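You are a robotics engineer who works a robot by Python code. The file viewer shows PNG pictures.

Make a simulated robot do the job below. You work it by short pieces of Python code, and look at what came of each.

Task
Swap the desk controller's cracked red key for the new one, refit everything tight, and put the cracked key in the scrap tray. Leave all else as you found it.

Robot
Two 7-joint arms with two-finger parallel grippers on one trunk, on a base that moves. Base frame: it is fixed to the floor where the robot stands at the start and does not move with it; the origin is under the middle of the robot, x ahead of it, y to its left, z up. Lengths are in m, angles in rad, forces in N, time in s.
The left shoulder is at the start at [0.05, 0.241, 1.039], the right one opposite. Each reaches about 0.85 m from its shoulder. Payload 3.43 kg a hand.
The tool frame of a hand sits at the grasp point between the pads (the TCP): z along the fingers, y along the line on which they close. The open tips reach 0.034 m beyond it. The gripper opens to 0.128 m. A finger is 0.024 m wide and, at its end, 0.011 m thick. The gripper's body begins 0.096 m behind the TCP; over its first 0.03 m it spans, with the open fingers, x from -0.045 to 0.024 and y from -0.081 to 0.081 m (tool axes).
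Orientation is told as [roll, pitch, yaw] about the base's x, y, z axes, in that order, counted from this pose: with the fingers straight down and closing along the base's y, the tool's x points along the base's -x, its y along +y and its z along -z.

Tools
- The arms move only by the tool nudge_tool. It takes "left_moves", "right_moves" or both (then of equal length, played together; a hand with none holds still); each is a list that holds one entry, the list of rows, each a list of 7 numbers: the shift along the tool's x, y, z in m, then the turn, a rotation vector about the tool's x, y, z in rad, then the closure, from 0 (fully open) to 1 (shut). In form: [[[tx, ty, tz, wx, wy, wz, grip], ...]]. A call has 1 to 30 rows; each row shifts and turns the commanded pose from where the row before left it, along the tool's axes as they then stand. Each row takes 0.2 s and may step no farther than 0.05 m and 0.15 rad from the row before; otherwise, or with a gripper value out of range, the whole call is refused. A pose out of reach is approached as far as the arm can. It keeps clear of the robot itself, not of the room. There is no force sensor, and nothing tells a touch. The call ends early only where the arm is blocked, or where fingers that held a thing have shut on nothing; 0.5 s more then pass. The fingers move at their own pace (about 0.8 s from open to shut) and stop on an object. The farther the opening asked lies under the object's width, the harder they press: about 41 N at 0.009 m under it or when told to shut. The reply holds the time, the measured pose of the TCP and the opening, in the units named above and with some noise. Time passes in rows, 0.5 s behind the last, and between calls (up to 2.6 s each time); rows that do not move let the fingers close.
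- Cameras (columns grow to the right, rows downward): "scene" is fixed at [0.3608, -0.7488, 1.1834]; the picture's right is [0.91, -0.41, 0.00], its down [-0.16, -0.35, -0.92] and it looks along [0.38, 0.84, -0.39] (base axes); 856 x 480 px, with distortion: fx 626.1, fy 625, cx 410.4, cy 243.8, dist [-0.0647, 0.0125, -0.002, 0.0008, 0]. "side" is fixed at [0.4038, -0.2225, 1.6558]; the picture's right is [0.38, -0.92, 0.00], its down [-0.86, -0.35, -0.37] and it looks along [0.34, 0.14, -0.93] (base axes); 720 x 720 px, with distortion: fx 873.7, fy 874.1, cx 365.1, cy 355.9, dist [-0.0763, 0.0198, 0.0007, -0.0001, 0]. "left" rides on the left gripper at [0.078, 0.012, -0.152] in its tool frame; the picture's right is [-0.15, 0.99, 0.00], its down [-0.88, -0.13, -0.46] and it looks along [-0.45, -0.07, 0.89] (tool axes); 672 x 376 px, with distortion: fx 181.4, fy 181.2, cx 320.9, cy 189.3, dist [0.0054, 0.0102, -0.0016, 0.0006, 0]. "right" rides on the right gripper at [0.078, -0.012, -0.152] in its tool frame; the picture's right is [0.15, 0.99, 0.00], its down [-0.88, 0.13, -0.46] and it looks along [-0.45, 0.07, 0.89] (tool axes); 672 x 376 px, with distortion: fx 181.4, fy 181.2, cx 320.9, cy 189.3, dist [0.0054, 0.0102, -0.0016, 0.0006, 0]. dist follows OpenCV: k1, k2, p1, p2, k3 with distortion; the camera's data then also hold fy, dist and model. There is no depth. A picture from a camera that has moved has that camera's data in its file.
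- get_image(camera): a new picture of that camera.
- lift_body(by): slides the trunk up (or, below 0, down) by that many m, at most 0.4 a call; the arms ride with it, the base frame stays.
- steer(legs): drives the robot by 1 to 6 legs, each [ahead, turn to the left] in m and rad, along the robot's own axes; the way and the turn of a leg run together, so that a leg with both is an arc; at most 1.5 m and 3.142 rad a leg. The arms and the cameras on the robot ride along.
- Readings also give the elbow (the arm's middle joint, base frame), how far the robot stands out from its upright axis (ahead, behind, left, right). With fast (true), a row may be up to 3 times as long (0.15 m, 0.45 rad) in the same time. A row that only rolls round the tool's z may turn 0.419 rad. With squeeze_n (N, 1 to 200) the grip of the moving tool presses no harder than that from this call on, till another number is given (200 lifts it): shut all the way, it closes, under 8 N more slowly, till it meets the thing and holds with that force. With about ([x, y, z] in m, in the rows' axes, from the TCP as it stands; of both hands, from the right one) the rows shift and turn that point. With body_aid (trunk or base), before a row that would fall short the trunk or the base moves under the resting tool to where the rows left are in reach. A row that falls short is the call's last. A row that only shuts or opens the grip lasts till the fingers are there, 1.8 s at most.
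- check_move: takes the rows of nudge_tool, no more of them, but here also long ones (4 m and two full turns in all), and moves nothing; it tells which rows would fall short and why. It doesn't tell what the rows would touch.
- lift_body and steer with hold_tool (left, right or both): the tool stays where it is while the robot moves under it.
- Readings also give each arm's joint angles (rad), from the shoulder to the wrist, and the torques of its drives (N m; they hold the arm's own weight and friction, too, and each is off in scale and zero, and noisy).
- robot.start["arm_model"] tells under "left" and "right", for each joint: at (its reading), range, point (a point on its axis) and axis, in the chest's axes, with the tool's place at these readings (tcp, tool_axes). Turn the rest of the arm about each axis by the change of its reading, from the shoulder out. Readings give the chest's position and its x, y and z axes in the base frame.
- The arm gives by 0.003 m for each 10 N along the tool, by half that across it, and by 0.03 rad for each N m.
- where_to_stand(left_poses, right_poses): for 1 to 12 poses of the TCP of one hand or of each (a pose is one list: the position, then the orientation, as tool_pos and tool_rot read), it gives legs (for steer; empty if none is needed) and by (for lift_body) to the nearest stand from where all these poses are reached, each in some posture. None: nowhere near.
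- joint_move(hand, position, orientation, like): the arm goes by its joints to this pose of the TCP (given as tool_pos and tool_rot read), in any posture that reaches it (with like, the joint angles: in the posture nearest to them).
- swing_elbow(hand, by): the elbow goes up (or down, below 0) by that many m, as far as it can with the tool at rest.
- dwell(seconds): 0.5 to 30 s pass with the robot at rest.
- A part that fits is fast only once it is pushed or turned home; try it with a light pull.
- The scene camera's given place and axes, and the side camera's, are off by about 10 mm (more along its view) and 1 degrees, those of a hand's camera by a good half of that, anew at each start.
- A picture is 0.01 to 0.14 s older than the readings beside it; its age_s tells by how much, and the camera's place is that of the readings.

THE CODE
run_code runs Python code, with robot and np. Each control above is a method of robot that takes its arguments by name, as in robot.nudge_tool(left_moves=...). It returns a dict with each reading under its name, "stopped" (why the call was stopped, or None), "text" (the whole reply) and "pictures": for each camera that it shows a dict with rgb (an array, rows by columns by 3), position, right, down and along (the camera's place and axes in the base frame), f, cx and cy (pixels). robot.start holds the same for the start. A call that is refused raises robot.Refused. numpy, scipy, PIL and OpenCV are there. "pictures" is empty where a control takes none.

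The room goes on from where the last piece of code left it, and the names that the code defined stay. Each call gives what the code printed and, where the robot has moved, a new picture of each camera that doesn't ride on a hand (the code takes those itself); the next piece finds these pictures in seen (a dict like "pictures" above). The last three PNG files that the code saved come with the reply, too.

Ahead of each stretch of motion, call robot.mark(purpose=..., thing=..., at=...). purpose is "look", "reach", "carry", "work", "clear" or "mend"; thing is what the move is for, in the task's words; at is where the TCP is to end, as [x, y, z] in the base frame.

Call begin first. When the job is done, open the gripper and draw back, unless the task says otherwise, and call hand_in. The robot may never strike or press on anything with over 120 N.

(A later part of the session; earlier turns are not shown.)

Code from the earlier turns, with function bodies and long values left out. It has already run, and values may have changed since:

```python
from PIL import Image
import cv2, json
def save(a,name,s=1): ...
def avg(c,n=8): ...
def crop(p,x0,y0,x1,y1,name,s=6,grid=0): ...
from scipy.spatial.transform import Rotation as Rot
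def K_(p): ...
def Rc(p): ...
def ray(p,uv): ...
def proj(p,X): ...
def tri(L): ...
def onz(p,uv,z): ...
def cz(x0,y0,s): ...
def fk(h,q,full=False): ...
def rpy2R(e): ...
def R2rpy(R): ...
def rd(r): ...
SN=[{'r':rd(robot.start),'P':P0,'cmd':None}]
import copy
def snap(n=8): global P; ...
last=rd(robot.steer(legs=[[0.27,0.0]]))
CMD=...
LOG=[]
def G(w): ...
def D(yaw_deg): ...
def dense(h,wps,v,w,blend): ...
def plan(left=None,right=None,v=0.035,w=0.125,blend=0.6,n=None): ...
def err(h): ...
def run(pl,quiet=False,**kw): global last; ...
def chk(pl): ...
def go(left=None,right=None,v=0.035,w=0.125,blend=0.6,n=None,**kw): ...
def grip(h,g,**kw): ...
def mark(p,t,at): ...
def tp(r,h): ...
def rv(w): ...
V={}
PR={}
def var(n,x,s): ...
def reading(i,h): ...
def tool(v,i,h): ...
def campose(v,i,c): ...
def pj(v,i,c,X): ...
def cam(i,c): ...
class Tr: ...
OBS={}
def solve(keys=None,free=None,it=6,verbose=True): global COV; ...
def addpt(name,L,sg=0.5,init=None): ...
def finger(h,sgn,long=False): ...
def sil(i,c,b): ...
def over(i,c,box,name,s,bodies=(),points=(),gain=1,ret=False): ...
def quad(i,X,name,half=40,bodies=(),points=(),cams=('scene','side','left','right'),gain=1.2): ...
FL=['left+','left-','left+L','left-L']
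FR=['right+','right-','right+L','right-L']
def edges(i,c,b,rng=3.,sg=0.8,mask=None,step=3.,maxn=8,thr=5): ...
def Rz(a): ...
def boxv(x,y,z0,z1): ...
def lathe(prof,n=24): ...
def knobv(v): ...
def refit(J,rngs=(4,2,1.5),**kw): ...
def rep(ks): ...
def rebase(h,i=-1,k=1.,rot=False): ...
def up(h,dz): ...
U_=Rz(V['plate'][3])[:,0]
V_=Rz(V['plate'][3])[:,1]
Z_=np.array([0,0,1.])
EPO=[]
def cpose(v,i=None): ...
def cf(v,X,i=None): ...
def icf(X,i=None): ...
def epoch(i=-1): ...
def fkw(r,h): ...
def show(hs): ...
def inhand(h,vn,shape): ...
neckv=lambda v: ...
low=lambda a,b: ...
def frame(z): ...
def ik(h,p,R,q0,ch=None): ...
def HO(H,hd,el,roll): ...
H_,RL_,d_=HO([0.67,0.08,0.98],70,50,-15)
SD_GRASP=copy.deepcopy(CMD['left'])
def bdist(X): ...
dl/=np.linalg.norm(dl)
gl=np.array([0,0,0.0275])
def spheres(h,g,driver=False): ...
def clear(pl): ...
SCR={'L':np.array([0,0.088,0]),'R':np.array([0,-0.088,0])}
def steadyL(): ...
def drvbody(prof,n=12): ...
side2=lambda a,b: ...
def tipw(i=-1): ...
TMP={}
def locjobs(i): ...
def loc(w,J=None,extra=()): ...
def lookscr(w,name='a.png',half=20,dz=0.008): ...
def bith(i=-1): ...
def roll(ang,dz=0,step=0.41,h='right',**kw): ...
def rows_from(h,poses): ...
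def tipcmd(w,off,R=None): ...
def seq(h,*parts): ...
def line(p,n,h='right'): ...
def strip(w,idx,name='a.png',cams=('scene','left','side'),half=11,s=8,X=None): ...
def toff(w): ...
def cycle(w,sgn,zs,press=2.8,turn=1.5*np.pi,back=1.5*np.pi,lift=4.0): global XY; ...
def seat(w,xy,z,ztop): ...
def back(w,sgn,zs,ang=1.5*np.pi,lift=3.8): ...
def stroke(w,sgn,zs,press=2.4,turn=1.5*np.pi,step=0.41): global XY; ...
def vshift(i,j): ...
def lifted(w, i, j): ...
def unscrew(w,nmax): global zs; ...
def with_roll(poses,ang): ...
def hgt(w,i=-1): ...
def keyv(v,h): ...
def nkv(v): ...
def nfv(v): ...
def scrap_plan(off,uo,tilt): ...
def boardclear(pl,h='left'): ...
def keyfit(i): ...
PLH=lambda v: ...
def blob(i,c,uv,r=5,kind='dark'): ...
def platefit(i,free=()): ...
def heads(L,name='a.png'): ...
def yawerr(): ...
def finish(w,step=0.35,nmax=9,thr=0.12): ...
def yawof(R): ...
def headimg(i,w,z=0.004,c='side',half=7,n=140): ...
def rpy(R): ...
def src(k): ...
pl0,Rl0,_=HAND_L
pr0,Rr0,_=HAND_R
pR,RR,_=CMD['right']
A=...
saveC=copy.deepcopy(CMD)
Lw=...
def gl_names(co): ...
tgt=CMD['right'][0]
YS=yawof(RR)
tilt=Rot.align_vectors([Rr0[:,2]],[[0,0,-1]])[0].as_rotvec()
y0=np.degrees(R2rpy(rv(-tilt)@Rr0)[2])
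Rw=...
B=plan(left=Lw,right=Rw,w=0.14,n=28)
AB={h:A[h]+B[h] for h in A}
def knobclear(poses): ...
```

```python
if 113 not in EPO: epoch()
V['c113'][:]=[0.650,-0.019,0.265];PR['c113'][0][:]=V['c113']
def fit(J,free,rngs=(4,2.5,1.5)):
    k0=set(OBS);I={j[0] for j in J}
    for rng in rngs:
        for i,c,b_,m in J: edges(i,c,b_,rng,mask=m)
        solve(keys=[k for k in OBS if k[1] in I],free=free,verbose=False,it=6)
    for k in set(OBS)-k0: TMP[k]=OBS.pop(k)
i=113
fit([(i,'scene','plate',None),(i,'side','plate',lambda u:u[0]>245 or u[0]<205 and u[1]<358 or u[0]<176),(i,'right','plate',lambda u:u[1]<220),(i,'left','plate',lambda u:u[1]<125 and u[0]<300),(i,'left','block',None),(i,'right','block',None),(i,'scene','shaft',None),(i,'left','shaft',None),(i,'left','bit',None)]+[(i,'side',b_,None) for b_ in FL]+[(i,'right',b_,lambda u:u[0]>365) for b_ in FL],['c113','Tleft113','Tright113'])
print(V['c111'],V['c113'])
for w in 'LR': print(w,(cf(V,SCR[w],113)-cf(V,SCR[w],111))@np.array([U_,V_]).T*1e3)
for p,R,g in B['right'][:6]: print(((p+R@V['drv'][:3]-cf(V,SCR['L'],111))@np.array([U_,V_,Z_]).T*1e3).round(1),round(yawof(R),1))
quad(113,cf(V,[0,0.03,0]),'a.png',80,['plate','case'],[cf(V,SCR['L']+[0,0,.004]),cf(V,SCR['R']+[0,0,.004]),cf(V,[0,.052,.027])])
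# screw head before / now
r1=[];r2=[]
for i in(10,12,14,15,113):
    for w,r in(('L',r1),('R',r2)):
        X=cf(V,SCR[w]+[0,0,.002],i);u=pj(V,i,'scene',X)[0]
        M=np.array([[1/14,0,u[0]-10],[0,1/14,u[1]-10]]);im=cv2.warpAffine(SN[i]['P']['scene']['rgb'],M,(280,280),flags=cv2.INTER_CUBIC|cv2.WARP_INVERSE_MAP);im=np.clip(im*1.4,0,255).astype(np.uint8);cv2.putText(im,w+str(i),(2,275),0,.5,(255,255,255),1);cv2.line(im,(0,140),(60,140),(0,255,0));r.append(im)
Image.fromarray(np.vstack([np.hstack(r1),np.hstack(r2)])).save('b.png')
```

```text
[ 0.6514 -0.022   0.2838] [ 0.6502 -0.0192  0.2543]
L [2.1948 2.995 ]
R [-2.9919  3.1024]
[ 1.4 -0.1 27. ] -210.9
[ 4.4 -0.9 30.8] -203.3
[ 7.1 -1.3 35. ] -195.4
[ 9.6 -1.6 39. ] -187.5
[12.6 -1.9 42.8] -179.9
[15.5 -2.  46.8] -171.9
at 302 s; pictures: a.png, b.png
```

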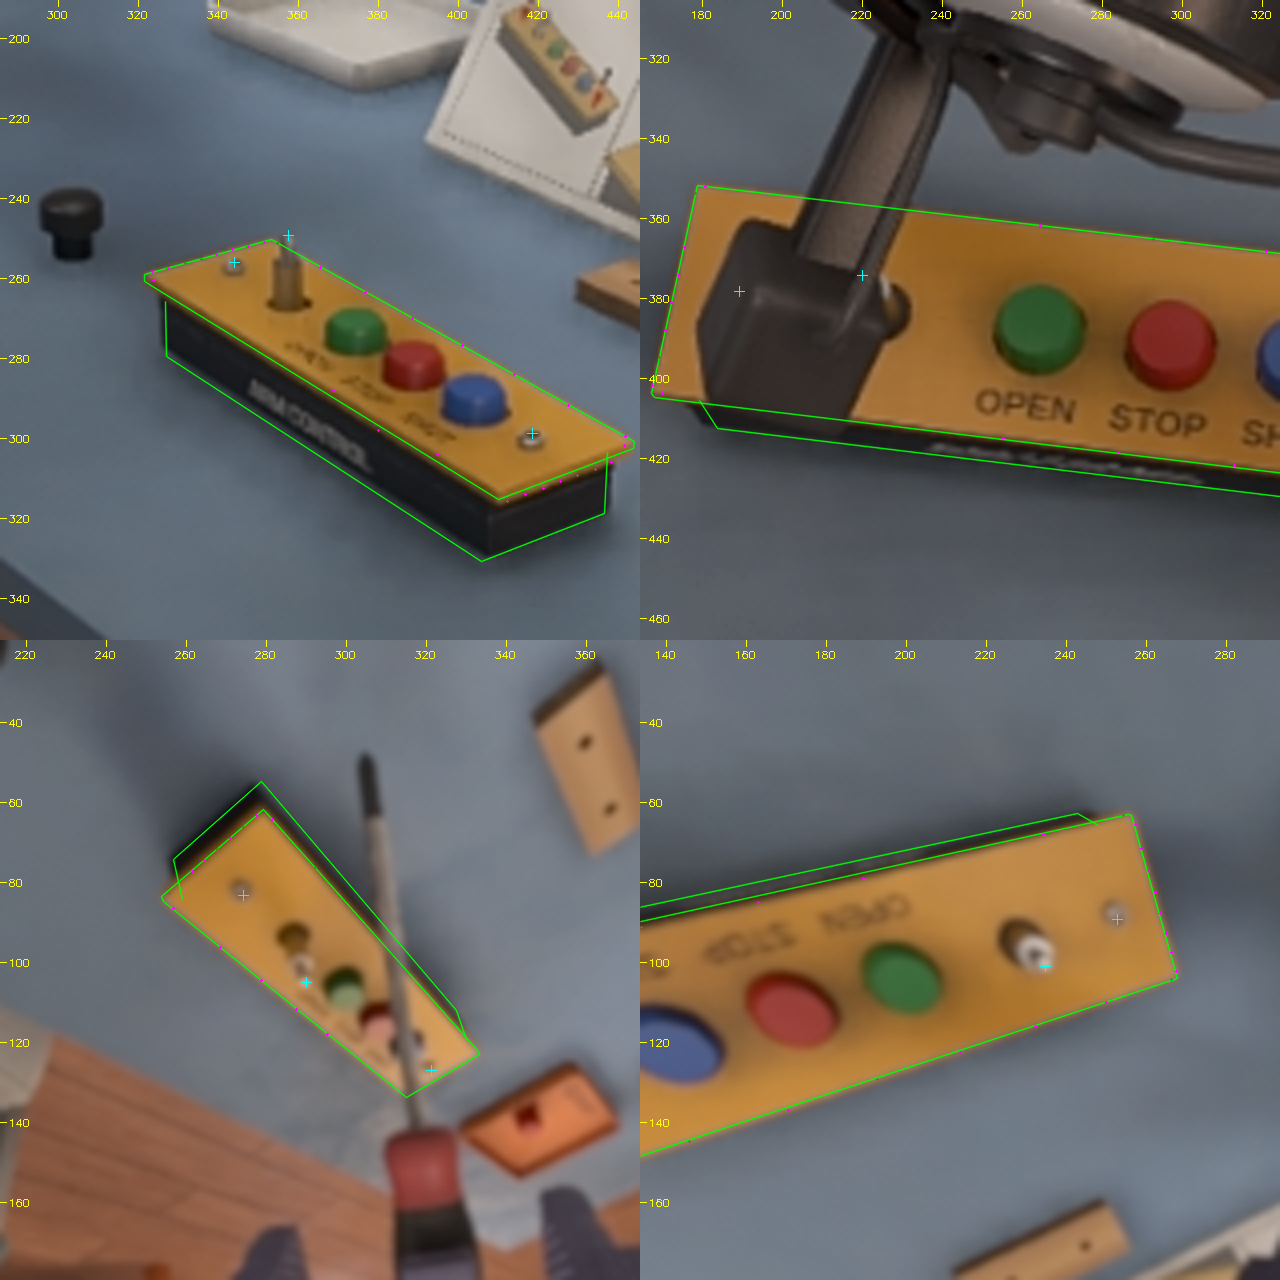

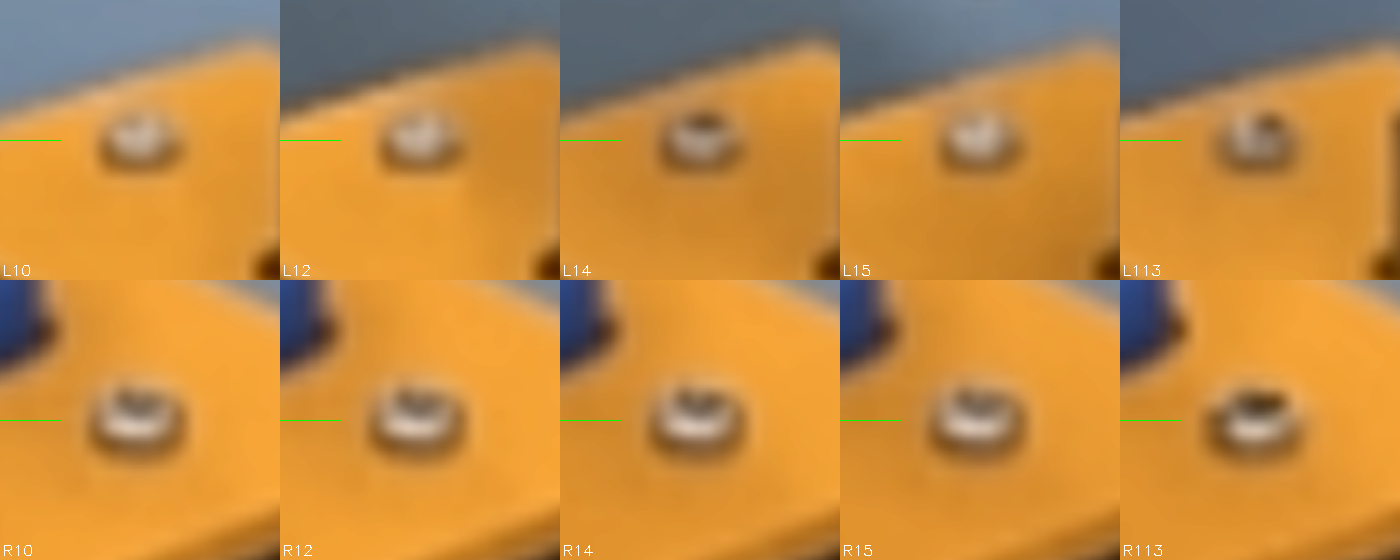

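```python
print(gl,dl)
for i in(14,113):
    p,R=tool(V,i,'left');pr,Rr=tool(V,i,'right')
    if i==113: p=p+0.07*R[:,2]
    print(i,'right tcp+58 in left',((pr+0.058*Rr[:,2]-p)@R*1e3).round(1),'tip',((tipw(i)-p)@R*1e3).round(1))
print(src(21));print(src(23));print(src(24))
```

```text
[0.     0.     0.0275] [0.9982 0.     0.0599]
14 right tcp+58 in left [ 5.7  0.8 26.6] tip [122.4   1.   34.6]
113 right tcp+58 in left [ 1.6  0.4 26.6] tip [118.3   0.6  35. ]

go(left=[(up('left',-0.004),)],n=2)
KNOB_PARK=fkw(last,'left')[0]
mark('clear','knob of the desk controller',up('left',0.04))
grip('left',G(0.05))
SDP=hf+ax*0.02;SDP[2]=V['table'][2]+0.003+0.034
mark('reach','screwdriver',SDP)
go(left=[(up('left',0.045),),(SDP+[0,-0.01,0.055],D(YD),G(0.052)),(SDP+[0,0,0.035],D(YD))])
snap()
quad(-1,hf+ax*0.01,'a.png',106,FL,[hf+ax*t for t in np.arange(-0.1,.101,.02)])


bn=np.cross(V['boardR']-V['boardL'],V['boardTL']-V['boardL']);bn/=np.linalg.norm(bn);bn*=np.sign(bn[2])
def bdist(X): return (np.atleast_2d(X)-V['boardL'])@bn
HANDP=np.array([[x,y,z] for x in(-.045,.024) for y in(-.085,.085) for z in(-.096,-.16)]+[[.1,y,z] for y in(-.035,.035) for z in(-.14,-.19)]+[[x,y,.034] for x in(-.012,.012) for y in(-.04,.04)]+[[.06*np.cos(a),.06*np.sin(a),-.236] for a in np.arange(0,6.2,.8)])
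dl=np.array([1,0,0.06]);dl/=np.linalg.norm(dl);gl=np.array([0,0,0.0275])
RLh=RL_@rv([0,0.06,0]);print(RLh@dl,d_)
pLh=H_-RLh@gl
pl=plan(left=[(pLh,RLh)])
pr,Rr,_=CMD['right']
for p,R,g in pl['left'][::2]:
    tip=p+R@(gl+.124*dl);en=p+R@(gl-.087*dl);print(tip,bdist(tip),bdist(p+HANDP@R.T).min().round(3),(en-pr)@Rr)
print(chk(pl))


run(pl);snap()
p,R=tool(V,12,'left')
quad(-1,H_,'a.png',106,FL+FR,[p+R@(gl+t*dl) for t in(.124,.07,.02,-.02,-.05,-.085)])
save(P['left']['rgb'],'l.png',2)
at 302 s; pictures: none, as the robot has not moved
```

```python
pH=pl0+Rl0@[-0.003,0.0003,0.0]
mark('reach','screwdriver',pH)
go(left=[(pH,Rl0,G(0.052))],v=0.02)
snap(6);i=len(SN)-1
p,R=tool(V,i,'left');pr,Rr=tool(V,i,'right');e=(pr+0.058*Rr[:,2]-p)@R*1e3;print(e.round(1))
Image.fromarray(np.hstack([over(k,'left',[270,15,370,250],None,4,gain=1.3,ret=True) for k in(14,i)]+[over(k,'right',[270,15,370,250],None,4,gain=1.3,ret=True) for k in(14,i)])).save('a.png')
if abs(e[1])<1.8 and abs(e[2]-27)<2.5 and abs(e[0]-5)<3.5:
    grip('left',1.0)
    assert 0.024<last['left_opening']<0.03
    mark('clear','screwdriver',pr0-0.1*d_)
    grip('right',G(0.06));HOLD=False
    snap(6)
    Image.fromarray(np.hstack([over(k,'left',[270,15,370,250],None,4,gain=1.3,ret=True) for k in(11,13,-1)])).save('b.png')
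```

```text
left t 303.2 fk [0.67   0.0975 1.0032] fkerr [ 0.5 -1.   2.7] rderr [-0.7 -0.8  1.2] mrad [-0. -3. -3.] open 0.0524 chest z 1.1593 
   q [1.855, 1.065, -1.906, 2.047, -0.845, 0.803, 1.993] tau [9.1, -0.31, 6.29, -0.59, 0.17, -0.58, 0.18]
snap 114
[ 6.9  1.1 27.1]
left t 304.3 fk [0.67   0.0976 1.0032] fkerr [ 0.5 -0.9  2.7] rderr [-0.5 -0.8  1.4] mrad [-0. -1. -2.] open 0.0281 chest z 1.1593 
   q [1.855, 1.065, -1.906, 2.047, -0.845, 0.803, 1.995] tau [9.11, -1.12, 6.64, -1.08, 0.35, -0.38, 0.17]
right t 305.1 fk [0.66   0.0472 1.0244] fkerr [ 1.  -0.7  1.5] rderr [ 0.2 -0.9  1.4] mrad [-2.  2.  1.] open 0.0593 chest z 1.1593 
   q [1.543, 0.567, -1.375, 2.147, -1.754, 1.093, -1.422] tau [14.91, -0.61, 6.88, 0.5, -0.39, -0.21, -0.1]
snap 115
at 305 s; pictures: scene, side, a.png, b.png
```

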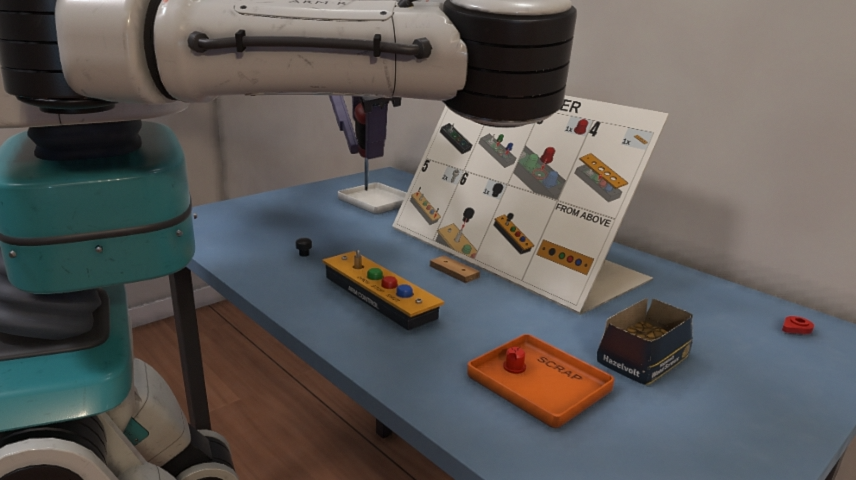

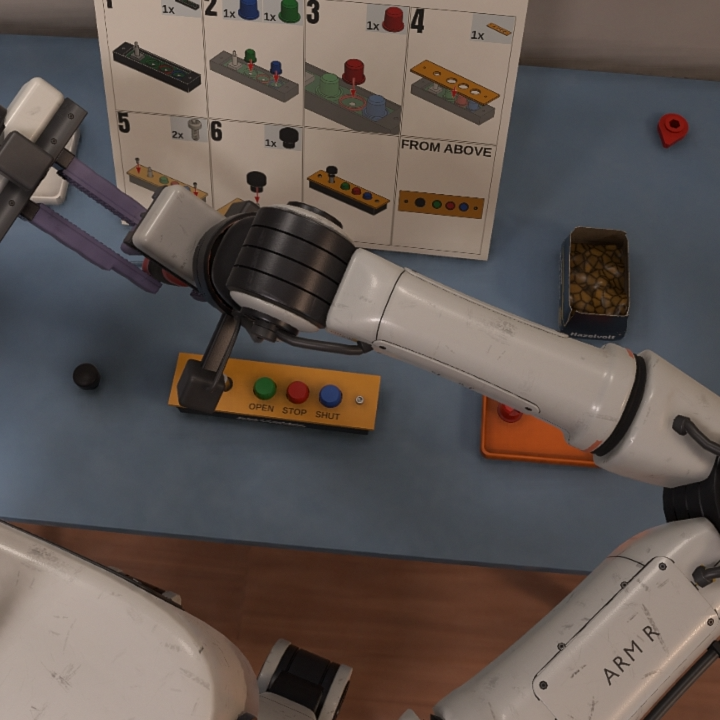

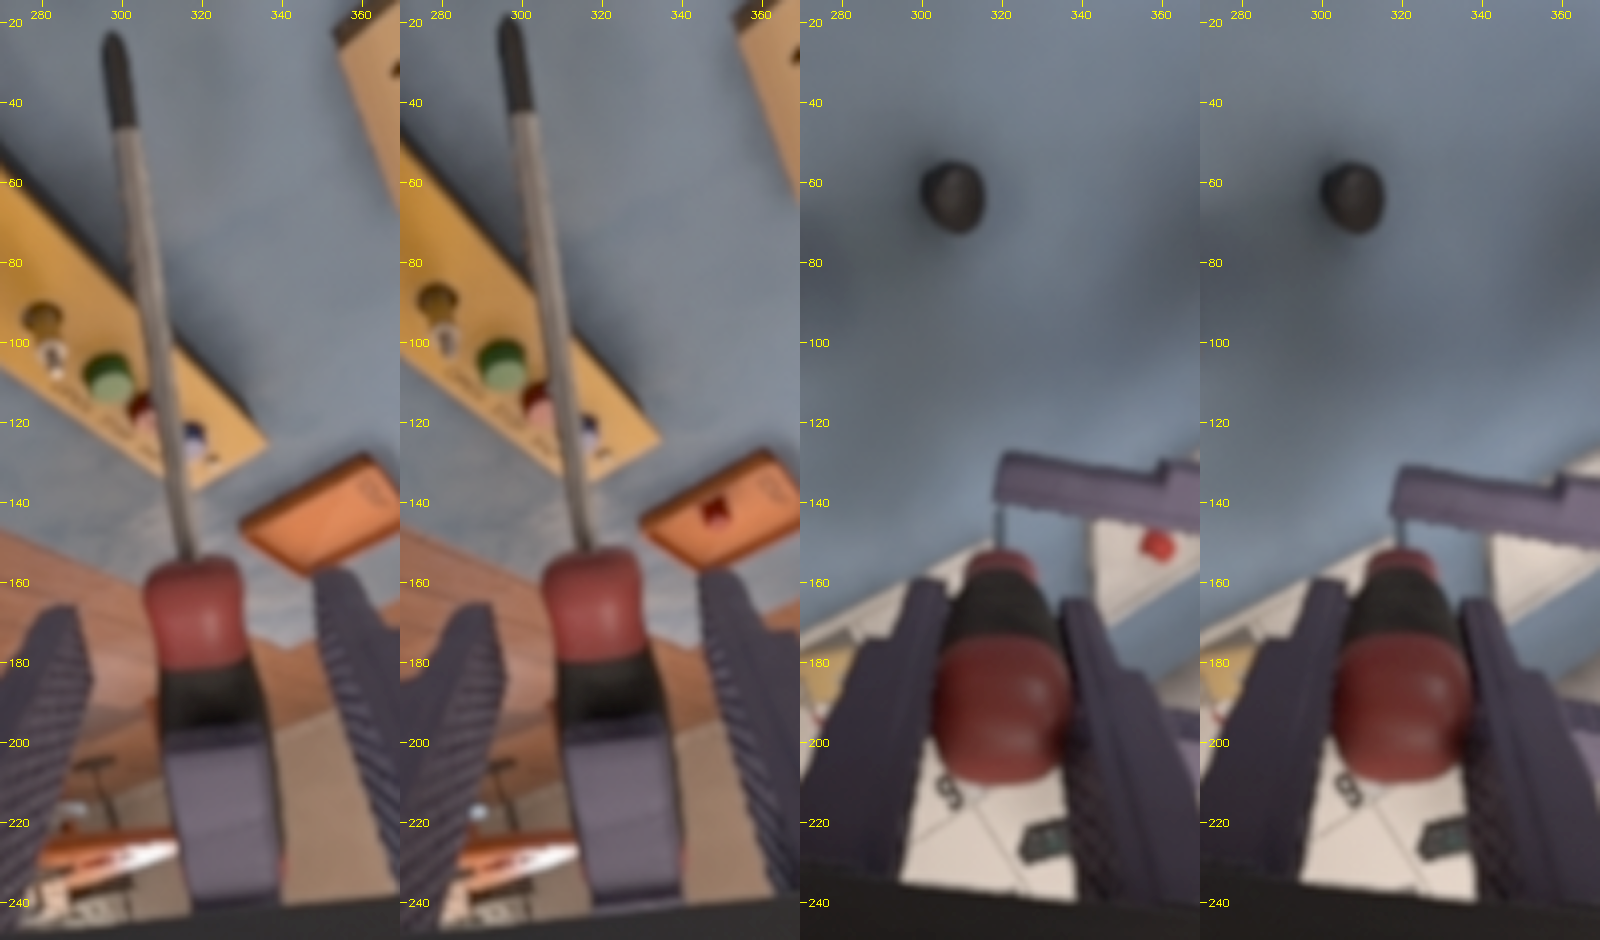

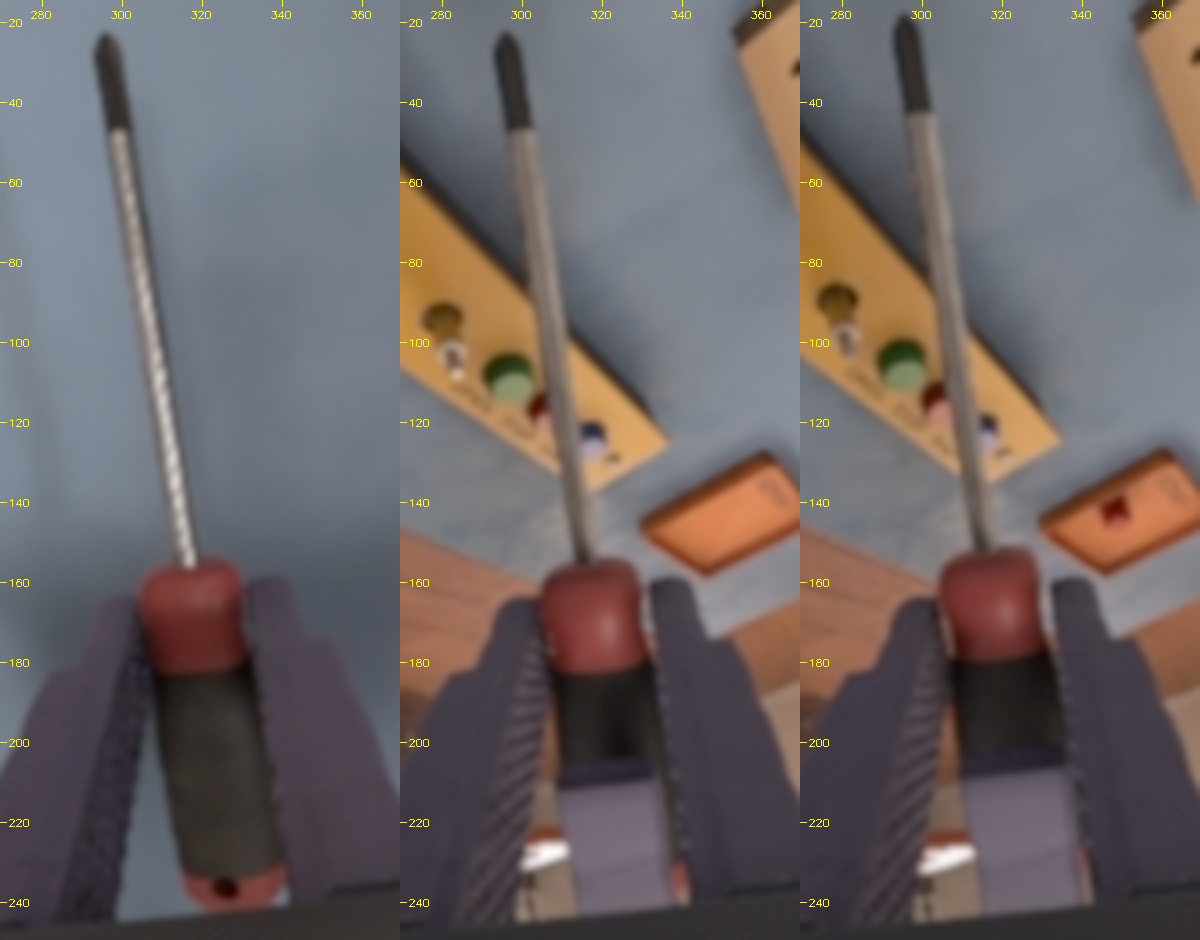

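```python
pr,Rr,_=CMD['right'];PARK_R=np.array([0.70,-0.27,1.11])
Rp=plan(right=[(pr-0.10*Rr[:,2],Rr,G(0.06),0.025),(PARK_R,D(-5),G(0.08))],blend=0.4)['right']
sd=SD_GRASP[0]-0.002*SD_GRASP[1][:,0]
Lp=plan(left=[(sd+[0,0,0.055],SD_GRASP[1],1.0),(sd+[0,0,0.010],None,None,0.015)],w=0.135)['left']
wait=5
Lp=[tuple(CMD['left'])]*wait+Lp
print(len(Rp),len(Lp))
Rp=Rp+[Rp[-1]]*(len(Lp)-len(Rp));pl={'left':Lp,'right':Rp}
print(chk(pl),clear(pl),boardclear(pl).min(),boardclear(pl,'right').min())
o=[]
for (p,R,g),(p2,R2,g2) in zip(Lp,Rp):
    S=spheres('right',g2);X=p2+S[:,:3]@R2.T
    Hd=np.array([p+R@(gl+t*dl) for t in np.arange(-0.075,0.03,0.01)]);tip=p+R@(gl+.126*dl)
    o.append([(np.linalg.norm(X[:,None]-Hd[None],axis=2)-S[:,3:4]-0.0145).min()*1e3,bdist(tip)[0]*1e3,tip[2]*1e3])
print(np.array(o).round(0).T)
print(np.linalg.norm(np.array(rows_from('left',Lp))[:,3:6],axis=1).max())
```

```text
13 29
every row is in reach [ 16.  39.  63.  86. 107. 131. 164. 203. 244. 284. 321. 357. 373. 381. 388. 398. 407. 418. 430. 437. 437. 438. 442. 448. 457. 462. 464. 466. 468.] 107.0 231.0
[[  8.   8.  11.  25.  39.  59. 100. 148. 199. 252. 306. 361. 401. 425. 444. 458. 472. 485. 499. 512. 525. 539. 553. 566. 580. 589. 596. 602. 605.]
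 [135. 135. 135. 135. 135. 129. 117. 105.  95.  86.  79.  73.  68.  65.  63.  63.  64.  67.  70.  74.  79.  85.  92.  98. 104. 103.  96.  89.  85.]
 [886. 886. 886. 886. 886. 884. 880. 878. 875. 873. 872. 871. 869. 868. 868. 866. 865. 864. 862. 860. 857. 854. 850. 845. 839. 829. 815. 800. 793.]]
0.1300834912716957
at 305 s; pictures: scene, side
```

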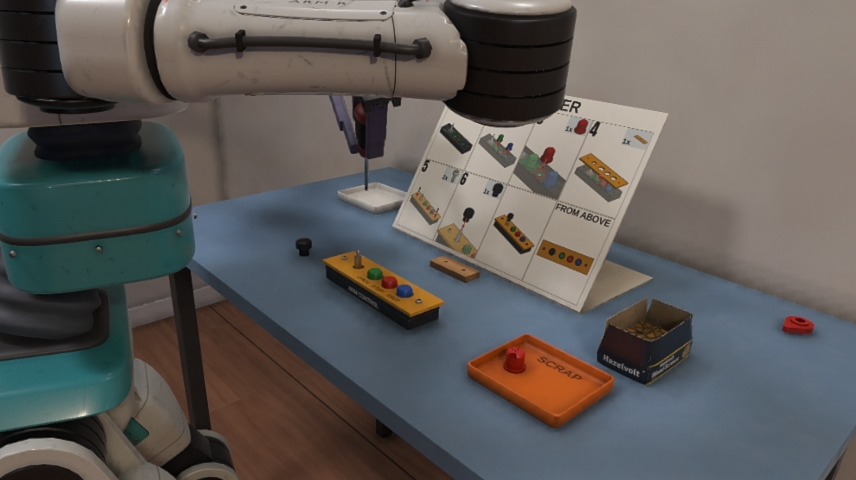

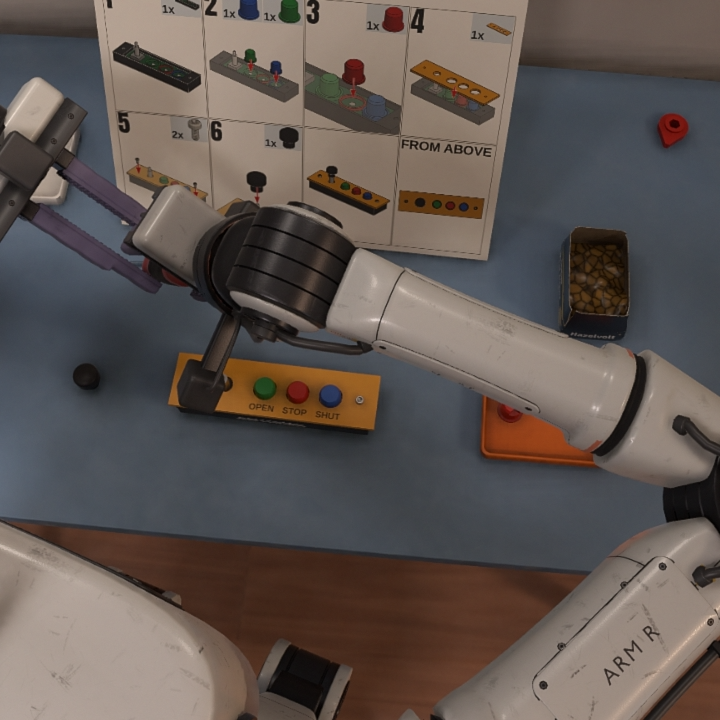

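```python
mark('carry','screwdriver',sd)
run(pl);snap(6);i=len(SN)-1
print(fkw(LOG[16][1],'left')[0],fkw(last,'left')[0])
Image.fromarray(np.hstack([over(k,'left',[250,5,390,250],None,3,gain=1.3,ret=True) for k in(11,115,i)])).save('a.png')
u=pj(V,i,'scene',sd-[0,0,0.03])[0].round()
Image.fromarray(np.vstack([over(k,'scene',[u[0]-50,u[1]-25,u[0]+90,u[1]+35],None,8,gain=1.3,ret=True) for k in(10,i)])).save('b.png')
```

```text
left t 311.6 fk [0.6302 0.3591 0.8294] fkerr [2.4 0.5 1.2] rderr [-0.2 -0.7 -0.5] mrad [3. 1. 2.] open 0.0281 chest z 1.1594 
   q [1.634, 1.337, -1.969, 2.072, -1.726, 1.272, -0.405] tau [7.3, 0.03, 6.13, 0.43, -0.16, 0.03, 0.16]
right t 311.6 fk [ 0.7011 -0.2709  1.1133] fkerr [ 1.1 -0.9  3.3] rderr [ 0.5 -1.1  1.8] mrad [1. 0. 6.] open 0.0797 chest z 1.1594 
   q [2.011, 0.92, -1.541, 1.728, -1.234, 1.897, -2.19] tau [14.83, -4.09, 6.31, -0.76, -0.09, 0.23, -0.15]
snap 116
[0.6296 0.3561 0.8202] [0.6302 0.3591 0.8294]
at 312 s; pictures: scene, side, a.png, b.png
```

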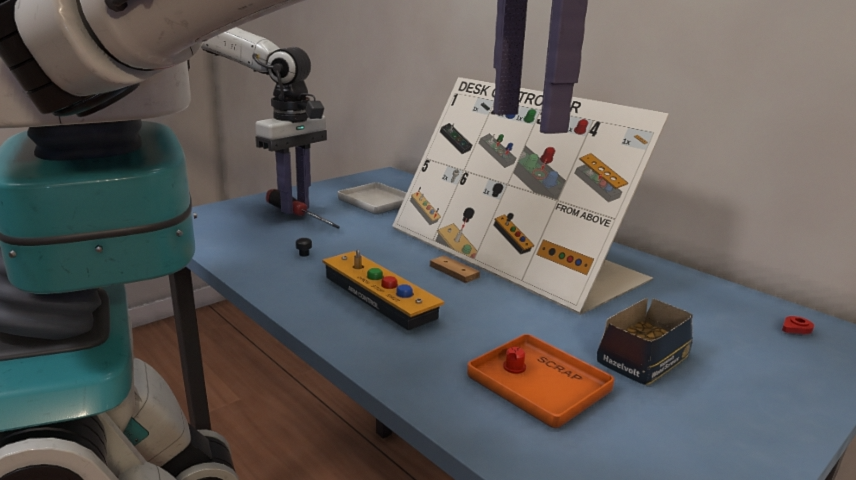

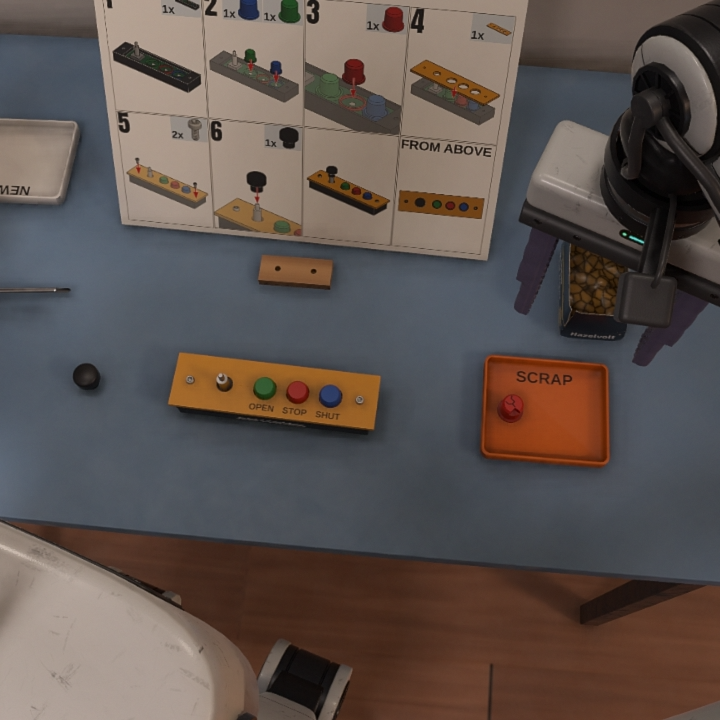

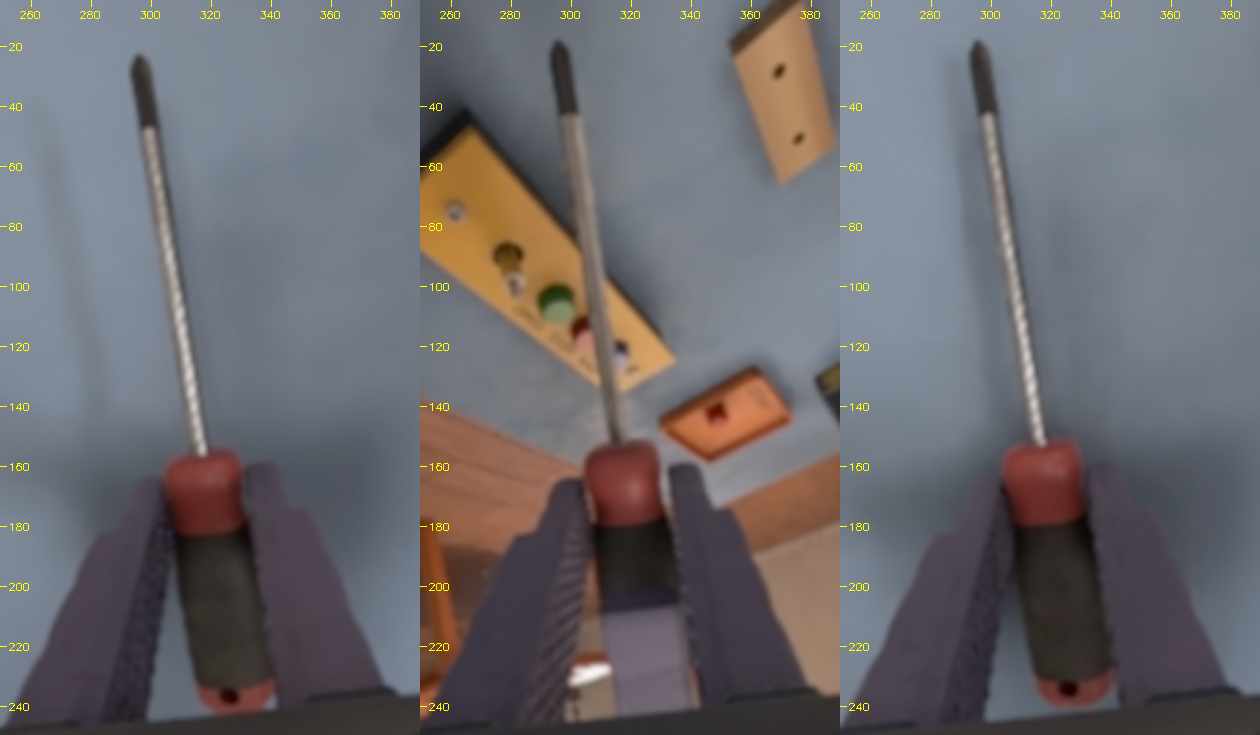

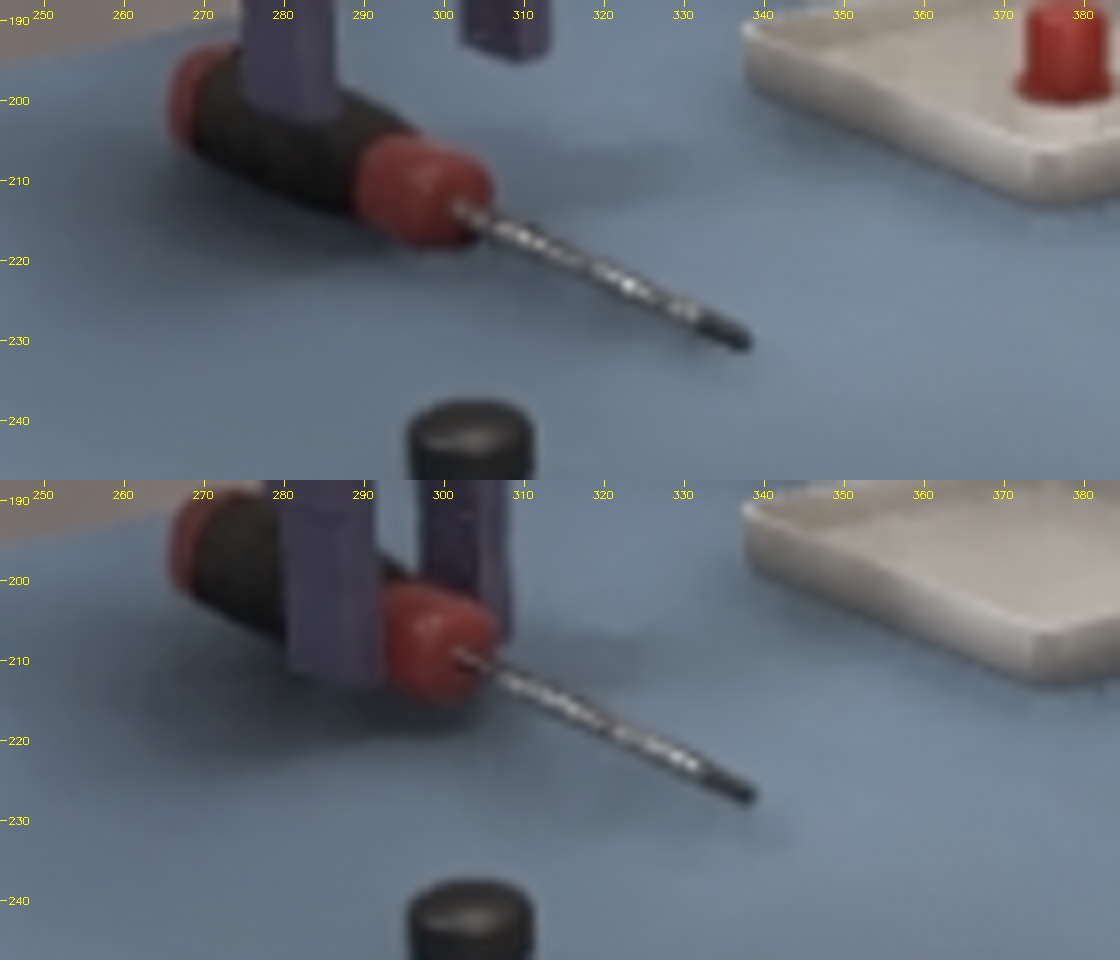

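```python
go(left=[(sd+[-0.0008,0,0.0005],)],n=3)
mark('clear','screwdriver',sd+[0,0,0.05])
p,R,g=CMD['left']
run({'left':[(p,R,G(0.046))]})
snap(6);i=len(SN)-1
Image.fromarray(np.vstack([over(k,'scene',[u[0]-50,u[1]-25,u[0]+90,u[1]+35],None,8,gain=1.3,ret=True) for k in(10,i)])).save('b.png')
Image.fromarray(np.hstack([over(k,'left',[250,5,390,250],None,3,gain=1.3,ret=True) for k in(116,i)])).save('a.png')
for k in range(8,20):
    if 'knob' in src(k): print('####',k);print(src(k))
```

```text
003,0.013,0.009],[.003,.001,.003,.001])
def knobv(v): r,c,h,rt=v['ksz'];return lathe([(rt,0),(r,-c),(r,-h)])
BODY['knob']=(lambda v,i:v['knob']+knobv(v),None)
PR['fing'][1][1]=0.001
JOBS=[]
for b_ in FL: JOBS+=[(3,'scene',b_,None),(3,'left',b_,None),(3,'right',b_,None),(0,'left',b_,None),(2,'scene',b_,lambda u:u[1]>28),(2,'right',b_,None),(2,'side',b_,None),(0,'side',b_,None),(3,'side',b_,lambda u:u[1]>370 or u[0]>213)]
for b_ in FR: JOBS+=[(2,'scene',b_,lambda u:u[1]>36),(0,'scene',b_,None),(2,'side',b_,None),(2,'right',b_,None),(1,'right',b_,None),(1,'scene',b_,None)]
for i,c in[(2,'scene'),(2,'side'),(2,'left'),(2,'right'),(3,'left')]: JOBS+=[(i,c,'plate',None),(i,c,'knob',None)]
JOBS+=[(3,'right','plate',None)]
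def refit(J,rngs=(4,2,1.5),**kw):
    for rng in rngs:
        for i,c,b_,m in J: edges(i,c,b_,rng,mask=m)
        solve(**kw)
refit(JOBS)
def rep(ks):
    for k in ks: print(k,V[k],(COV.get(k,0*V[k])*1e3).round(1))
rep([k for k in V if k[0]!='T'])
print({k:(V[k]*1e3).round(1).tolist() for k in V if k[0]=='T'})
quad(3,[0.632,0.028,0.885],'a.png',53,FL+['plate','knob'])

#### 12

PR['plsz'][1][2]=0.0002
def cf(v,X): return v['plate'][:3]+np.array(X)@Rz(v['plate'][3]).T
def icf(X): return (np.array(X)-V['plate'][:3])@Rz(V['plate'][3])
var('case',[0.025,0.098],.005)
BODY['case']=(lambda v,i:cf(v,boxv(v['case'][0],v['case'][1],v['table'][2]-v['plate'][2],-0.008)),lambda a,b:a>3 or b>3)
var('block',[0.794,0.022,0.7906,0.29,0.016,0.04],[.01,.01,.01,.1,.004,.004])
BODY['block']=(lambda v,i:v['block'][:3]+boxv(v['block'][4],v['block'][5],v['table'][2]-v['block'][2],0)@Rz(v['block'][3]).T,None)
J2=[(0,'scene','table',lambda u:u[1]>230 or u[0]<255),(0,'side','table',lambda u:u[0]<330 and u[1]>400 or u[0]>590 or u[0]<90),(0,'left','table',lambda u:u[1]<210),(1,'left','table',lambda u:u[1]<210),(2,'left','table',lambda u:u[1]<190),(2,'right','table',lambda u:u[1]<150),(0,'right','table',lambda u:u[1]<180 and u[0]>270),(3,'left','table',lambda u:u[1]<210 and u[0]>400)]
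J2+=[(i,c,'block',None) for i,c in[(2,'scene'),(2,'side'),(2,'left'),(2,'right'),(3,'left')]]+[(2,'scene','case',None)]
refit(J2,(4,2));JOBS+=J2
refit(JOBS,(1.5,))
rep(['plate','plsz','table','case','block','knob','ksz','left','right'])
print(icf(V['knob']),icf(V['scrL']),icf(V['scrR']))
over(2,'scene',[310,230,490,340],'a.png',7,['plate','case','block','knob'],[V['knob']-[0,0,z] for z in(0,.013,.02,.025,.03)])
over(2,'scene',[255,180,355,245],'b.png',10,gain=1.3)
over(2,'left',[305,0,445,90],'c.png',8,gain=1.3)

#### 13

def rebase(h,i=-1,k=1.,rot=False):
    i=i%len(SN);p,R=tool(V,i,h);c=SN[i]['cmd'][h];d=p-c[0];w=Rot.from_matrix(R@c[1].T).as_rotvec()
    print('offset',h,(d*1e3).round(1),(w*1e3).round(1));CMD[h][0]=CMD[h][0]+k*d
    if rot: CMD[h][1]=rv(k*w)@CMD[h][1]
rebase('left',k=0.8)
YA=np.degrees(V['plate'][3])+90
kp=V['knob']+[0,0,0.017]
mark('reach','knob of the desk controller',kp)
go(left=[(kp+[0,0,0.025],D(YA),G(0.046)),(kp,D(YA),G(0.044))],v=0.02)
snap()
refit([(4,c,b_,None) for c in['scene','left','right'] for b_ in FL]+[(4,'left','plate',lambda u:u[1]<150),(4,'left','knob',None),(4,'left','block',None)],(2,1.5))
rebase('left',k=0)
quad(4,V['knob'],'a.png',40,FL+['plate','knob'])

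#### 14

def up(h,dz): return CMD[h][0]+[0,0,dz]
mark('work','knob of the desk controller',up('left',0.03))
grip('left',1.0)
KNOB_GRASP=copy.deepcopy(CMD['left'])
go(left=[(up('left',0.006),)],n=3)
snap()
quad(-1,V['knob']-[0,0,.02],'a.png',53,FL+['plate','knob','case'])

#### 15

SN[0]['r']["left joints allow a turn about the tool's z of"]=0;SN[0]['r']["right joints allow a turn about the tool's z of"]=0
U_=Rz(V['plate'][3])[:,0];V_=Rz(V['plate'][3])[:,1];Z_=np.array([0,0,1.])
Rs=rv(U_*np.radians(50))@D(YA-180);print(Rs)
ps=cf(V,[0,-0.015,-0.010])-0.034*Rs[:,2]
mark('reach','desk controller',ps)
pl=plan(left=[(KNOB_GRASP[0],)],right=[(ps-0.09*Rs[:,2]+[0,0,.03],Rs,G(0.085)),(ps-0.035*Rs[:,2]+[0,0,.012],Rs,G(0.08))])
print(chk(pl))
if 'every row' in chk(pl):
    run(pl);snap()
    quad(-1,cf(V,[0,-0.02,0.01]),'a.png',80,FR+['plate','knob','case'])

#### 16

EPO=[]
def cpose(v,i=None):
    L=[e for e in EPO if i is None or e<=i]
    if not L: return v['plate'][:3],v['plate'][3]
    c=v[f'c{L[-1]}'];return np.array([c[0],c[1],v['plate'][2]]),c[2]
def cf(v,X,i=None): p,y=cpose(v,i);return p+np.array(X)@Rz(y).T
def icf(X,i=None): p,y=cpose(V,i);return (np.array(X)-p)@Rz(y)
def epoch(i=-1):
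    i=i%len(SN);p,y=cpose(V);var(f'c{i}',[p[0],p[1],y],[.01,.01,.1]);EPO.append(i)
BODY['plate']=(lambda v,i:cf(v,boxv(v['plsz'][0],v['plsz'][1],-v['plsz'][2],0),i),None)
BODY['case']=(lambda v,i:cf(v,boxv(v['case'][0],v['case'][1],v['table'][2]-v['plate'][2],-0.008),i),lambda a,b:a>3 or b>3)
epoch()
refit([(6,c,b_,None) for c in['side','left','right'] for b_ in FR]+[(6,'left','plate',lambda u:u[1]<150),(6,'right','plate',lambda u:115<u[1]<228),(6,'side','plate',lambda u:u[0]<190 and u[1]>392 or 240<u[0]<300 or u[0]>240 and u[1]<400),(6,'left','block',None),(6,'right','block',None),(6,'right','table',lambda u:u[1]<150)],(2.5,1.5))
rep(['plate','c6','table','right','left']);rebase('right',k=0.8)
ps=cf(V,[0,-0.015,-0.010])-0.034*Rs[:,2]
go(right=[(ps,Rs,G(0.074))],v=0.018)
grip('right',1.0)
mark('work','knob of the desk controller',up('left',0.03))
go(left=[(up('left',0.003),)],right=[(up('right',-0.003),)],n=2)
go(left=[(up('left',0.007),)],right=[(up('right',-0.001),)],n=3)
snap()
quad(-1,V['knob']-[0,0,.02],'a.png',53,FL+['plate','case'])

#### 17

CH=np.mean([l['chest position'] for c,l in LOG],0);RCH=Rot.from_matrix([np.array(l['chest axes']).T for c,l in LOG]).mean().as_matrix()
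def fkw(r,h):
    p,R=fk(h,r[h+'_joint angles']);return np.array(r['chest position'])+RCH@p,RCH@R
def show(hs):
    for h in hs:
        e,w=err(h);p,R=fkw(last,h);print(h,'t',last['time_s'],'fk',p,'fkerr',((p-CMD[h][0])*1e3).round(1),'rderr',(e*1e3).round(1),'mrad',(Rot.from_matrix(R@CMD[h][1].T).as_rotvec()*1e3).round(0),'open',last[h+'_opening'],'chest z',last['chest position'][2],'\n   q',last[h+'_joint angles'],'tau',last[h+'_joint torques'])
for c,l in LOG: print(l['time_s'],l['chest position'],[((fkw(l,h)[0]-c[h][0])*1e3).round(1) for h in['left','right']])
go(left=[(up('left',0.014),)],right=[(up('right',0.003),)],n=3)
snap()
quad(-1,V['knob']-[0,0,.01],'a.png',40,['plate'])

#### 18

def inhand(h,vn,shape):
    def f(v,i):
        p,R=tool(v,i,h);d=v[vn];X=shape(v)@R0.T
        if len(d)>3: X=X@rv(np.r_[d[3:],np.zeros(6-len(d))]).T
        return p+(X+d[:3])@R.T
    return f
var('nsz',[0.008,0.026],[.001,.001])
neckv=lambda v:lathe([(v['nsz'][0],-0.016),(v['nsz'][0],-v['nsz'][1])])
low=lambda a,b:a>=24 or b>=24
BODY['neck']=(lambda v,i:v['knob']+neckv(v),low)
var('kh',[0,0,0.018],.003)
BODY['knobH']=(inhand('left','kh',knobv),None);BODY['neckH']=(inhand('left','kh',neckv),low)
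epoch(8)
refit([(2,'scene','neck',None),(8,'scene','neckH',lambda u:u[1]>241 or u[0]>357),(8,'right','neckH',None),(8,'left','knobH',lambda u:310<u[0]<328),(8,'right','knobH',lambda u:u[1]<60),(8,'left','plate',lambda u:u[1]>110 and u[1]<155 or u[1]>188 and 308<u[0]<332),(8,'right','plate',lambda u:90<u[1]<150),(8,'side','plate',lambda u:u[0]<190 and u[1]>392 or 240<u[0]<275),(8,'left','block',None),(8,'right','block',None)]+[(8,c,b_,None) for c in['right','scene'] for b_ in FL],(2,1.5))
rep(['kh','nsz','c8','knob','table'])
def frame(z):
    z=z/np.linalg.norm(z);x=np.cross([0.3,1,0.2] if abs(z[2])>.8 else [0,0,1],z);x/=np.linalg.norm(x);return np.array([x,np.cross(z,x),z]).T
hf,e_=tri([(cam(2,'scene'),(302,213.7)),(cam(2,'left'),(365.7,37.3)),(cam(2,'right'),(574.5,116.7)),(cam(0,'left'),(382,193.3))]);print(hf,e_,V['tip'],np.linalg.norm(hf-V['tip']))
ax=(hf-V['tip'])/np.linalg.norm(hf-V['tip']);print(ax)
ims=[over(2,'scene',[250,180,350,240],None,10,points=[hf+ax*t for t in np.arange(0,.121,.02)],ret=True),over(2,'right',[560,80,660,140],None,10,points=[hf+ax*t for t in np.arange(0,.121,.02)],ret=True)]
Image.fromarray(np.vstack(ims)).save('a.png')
at 315 s; pictures: scene, side, b.png, a.png
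```

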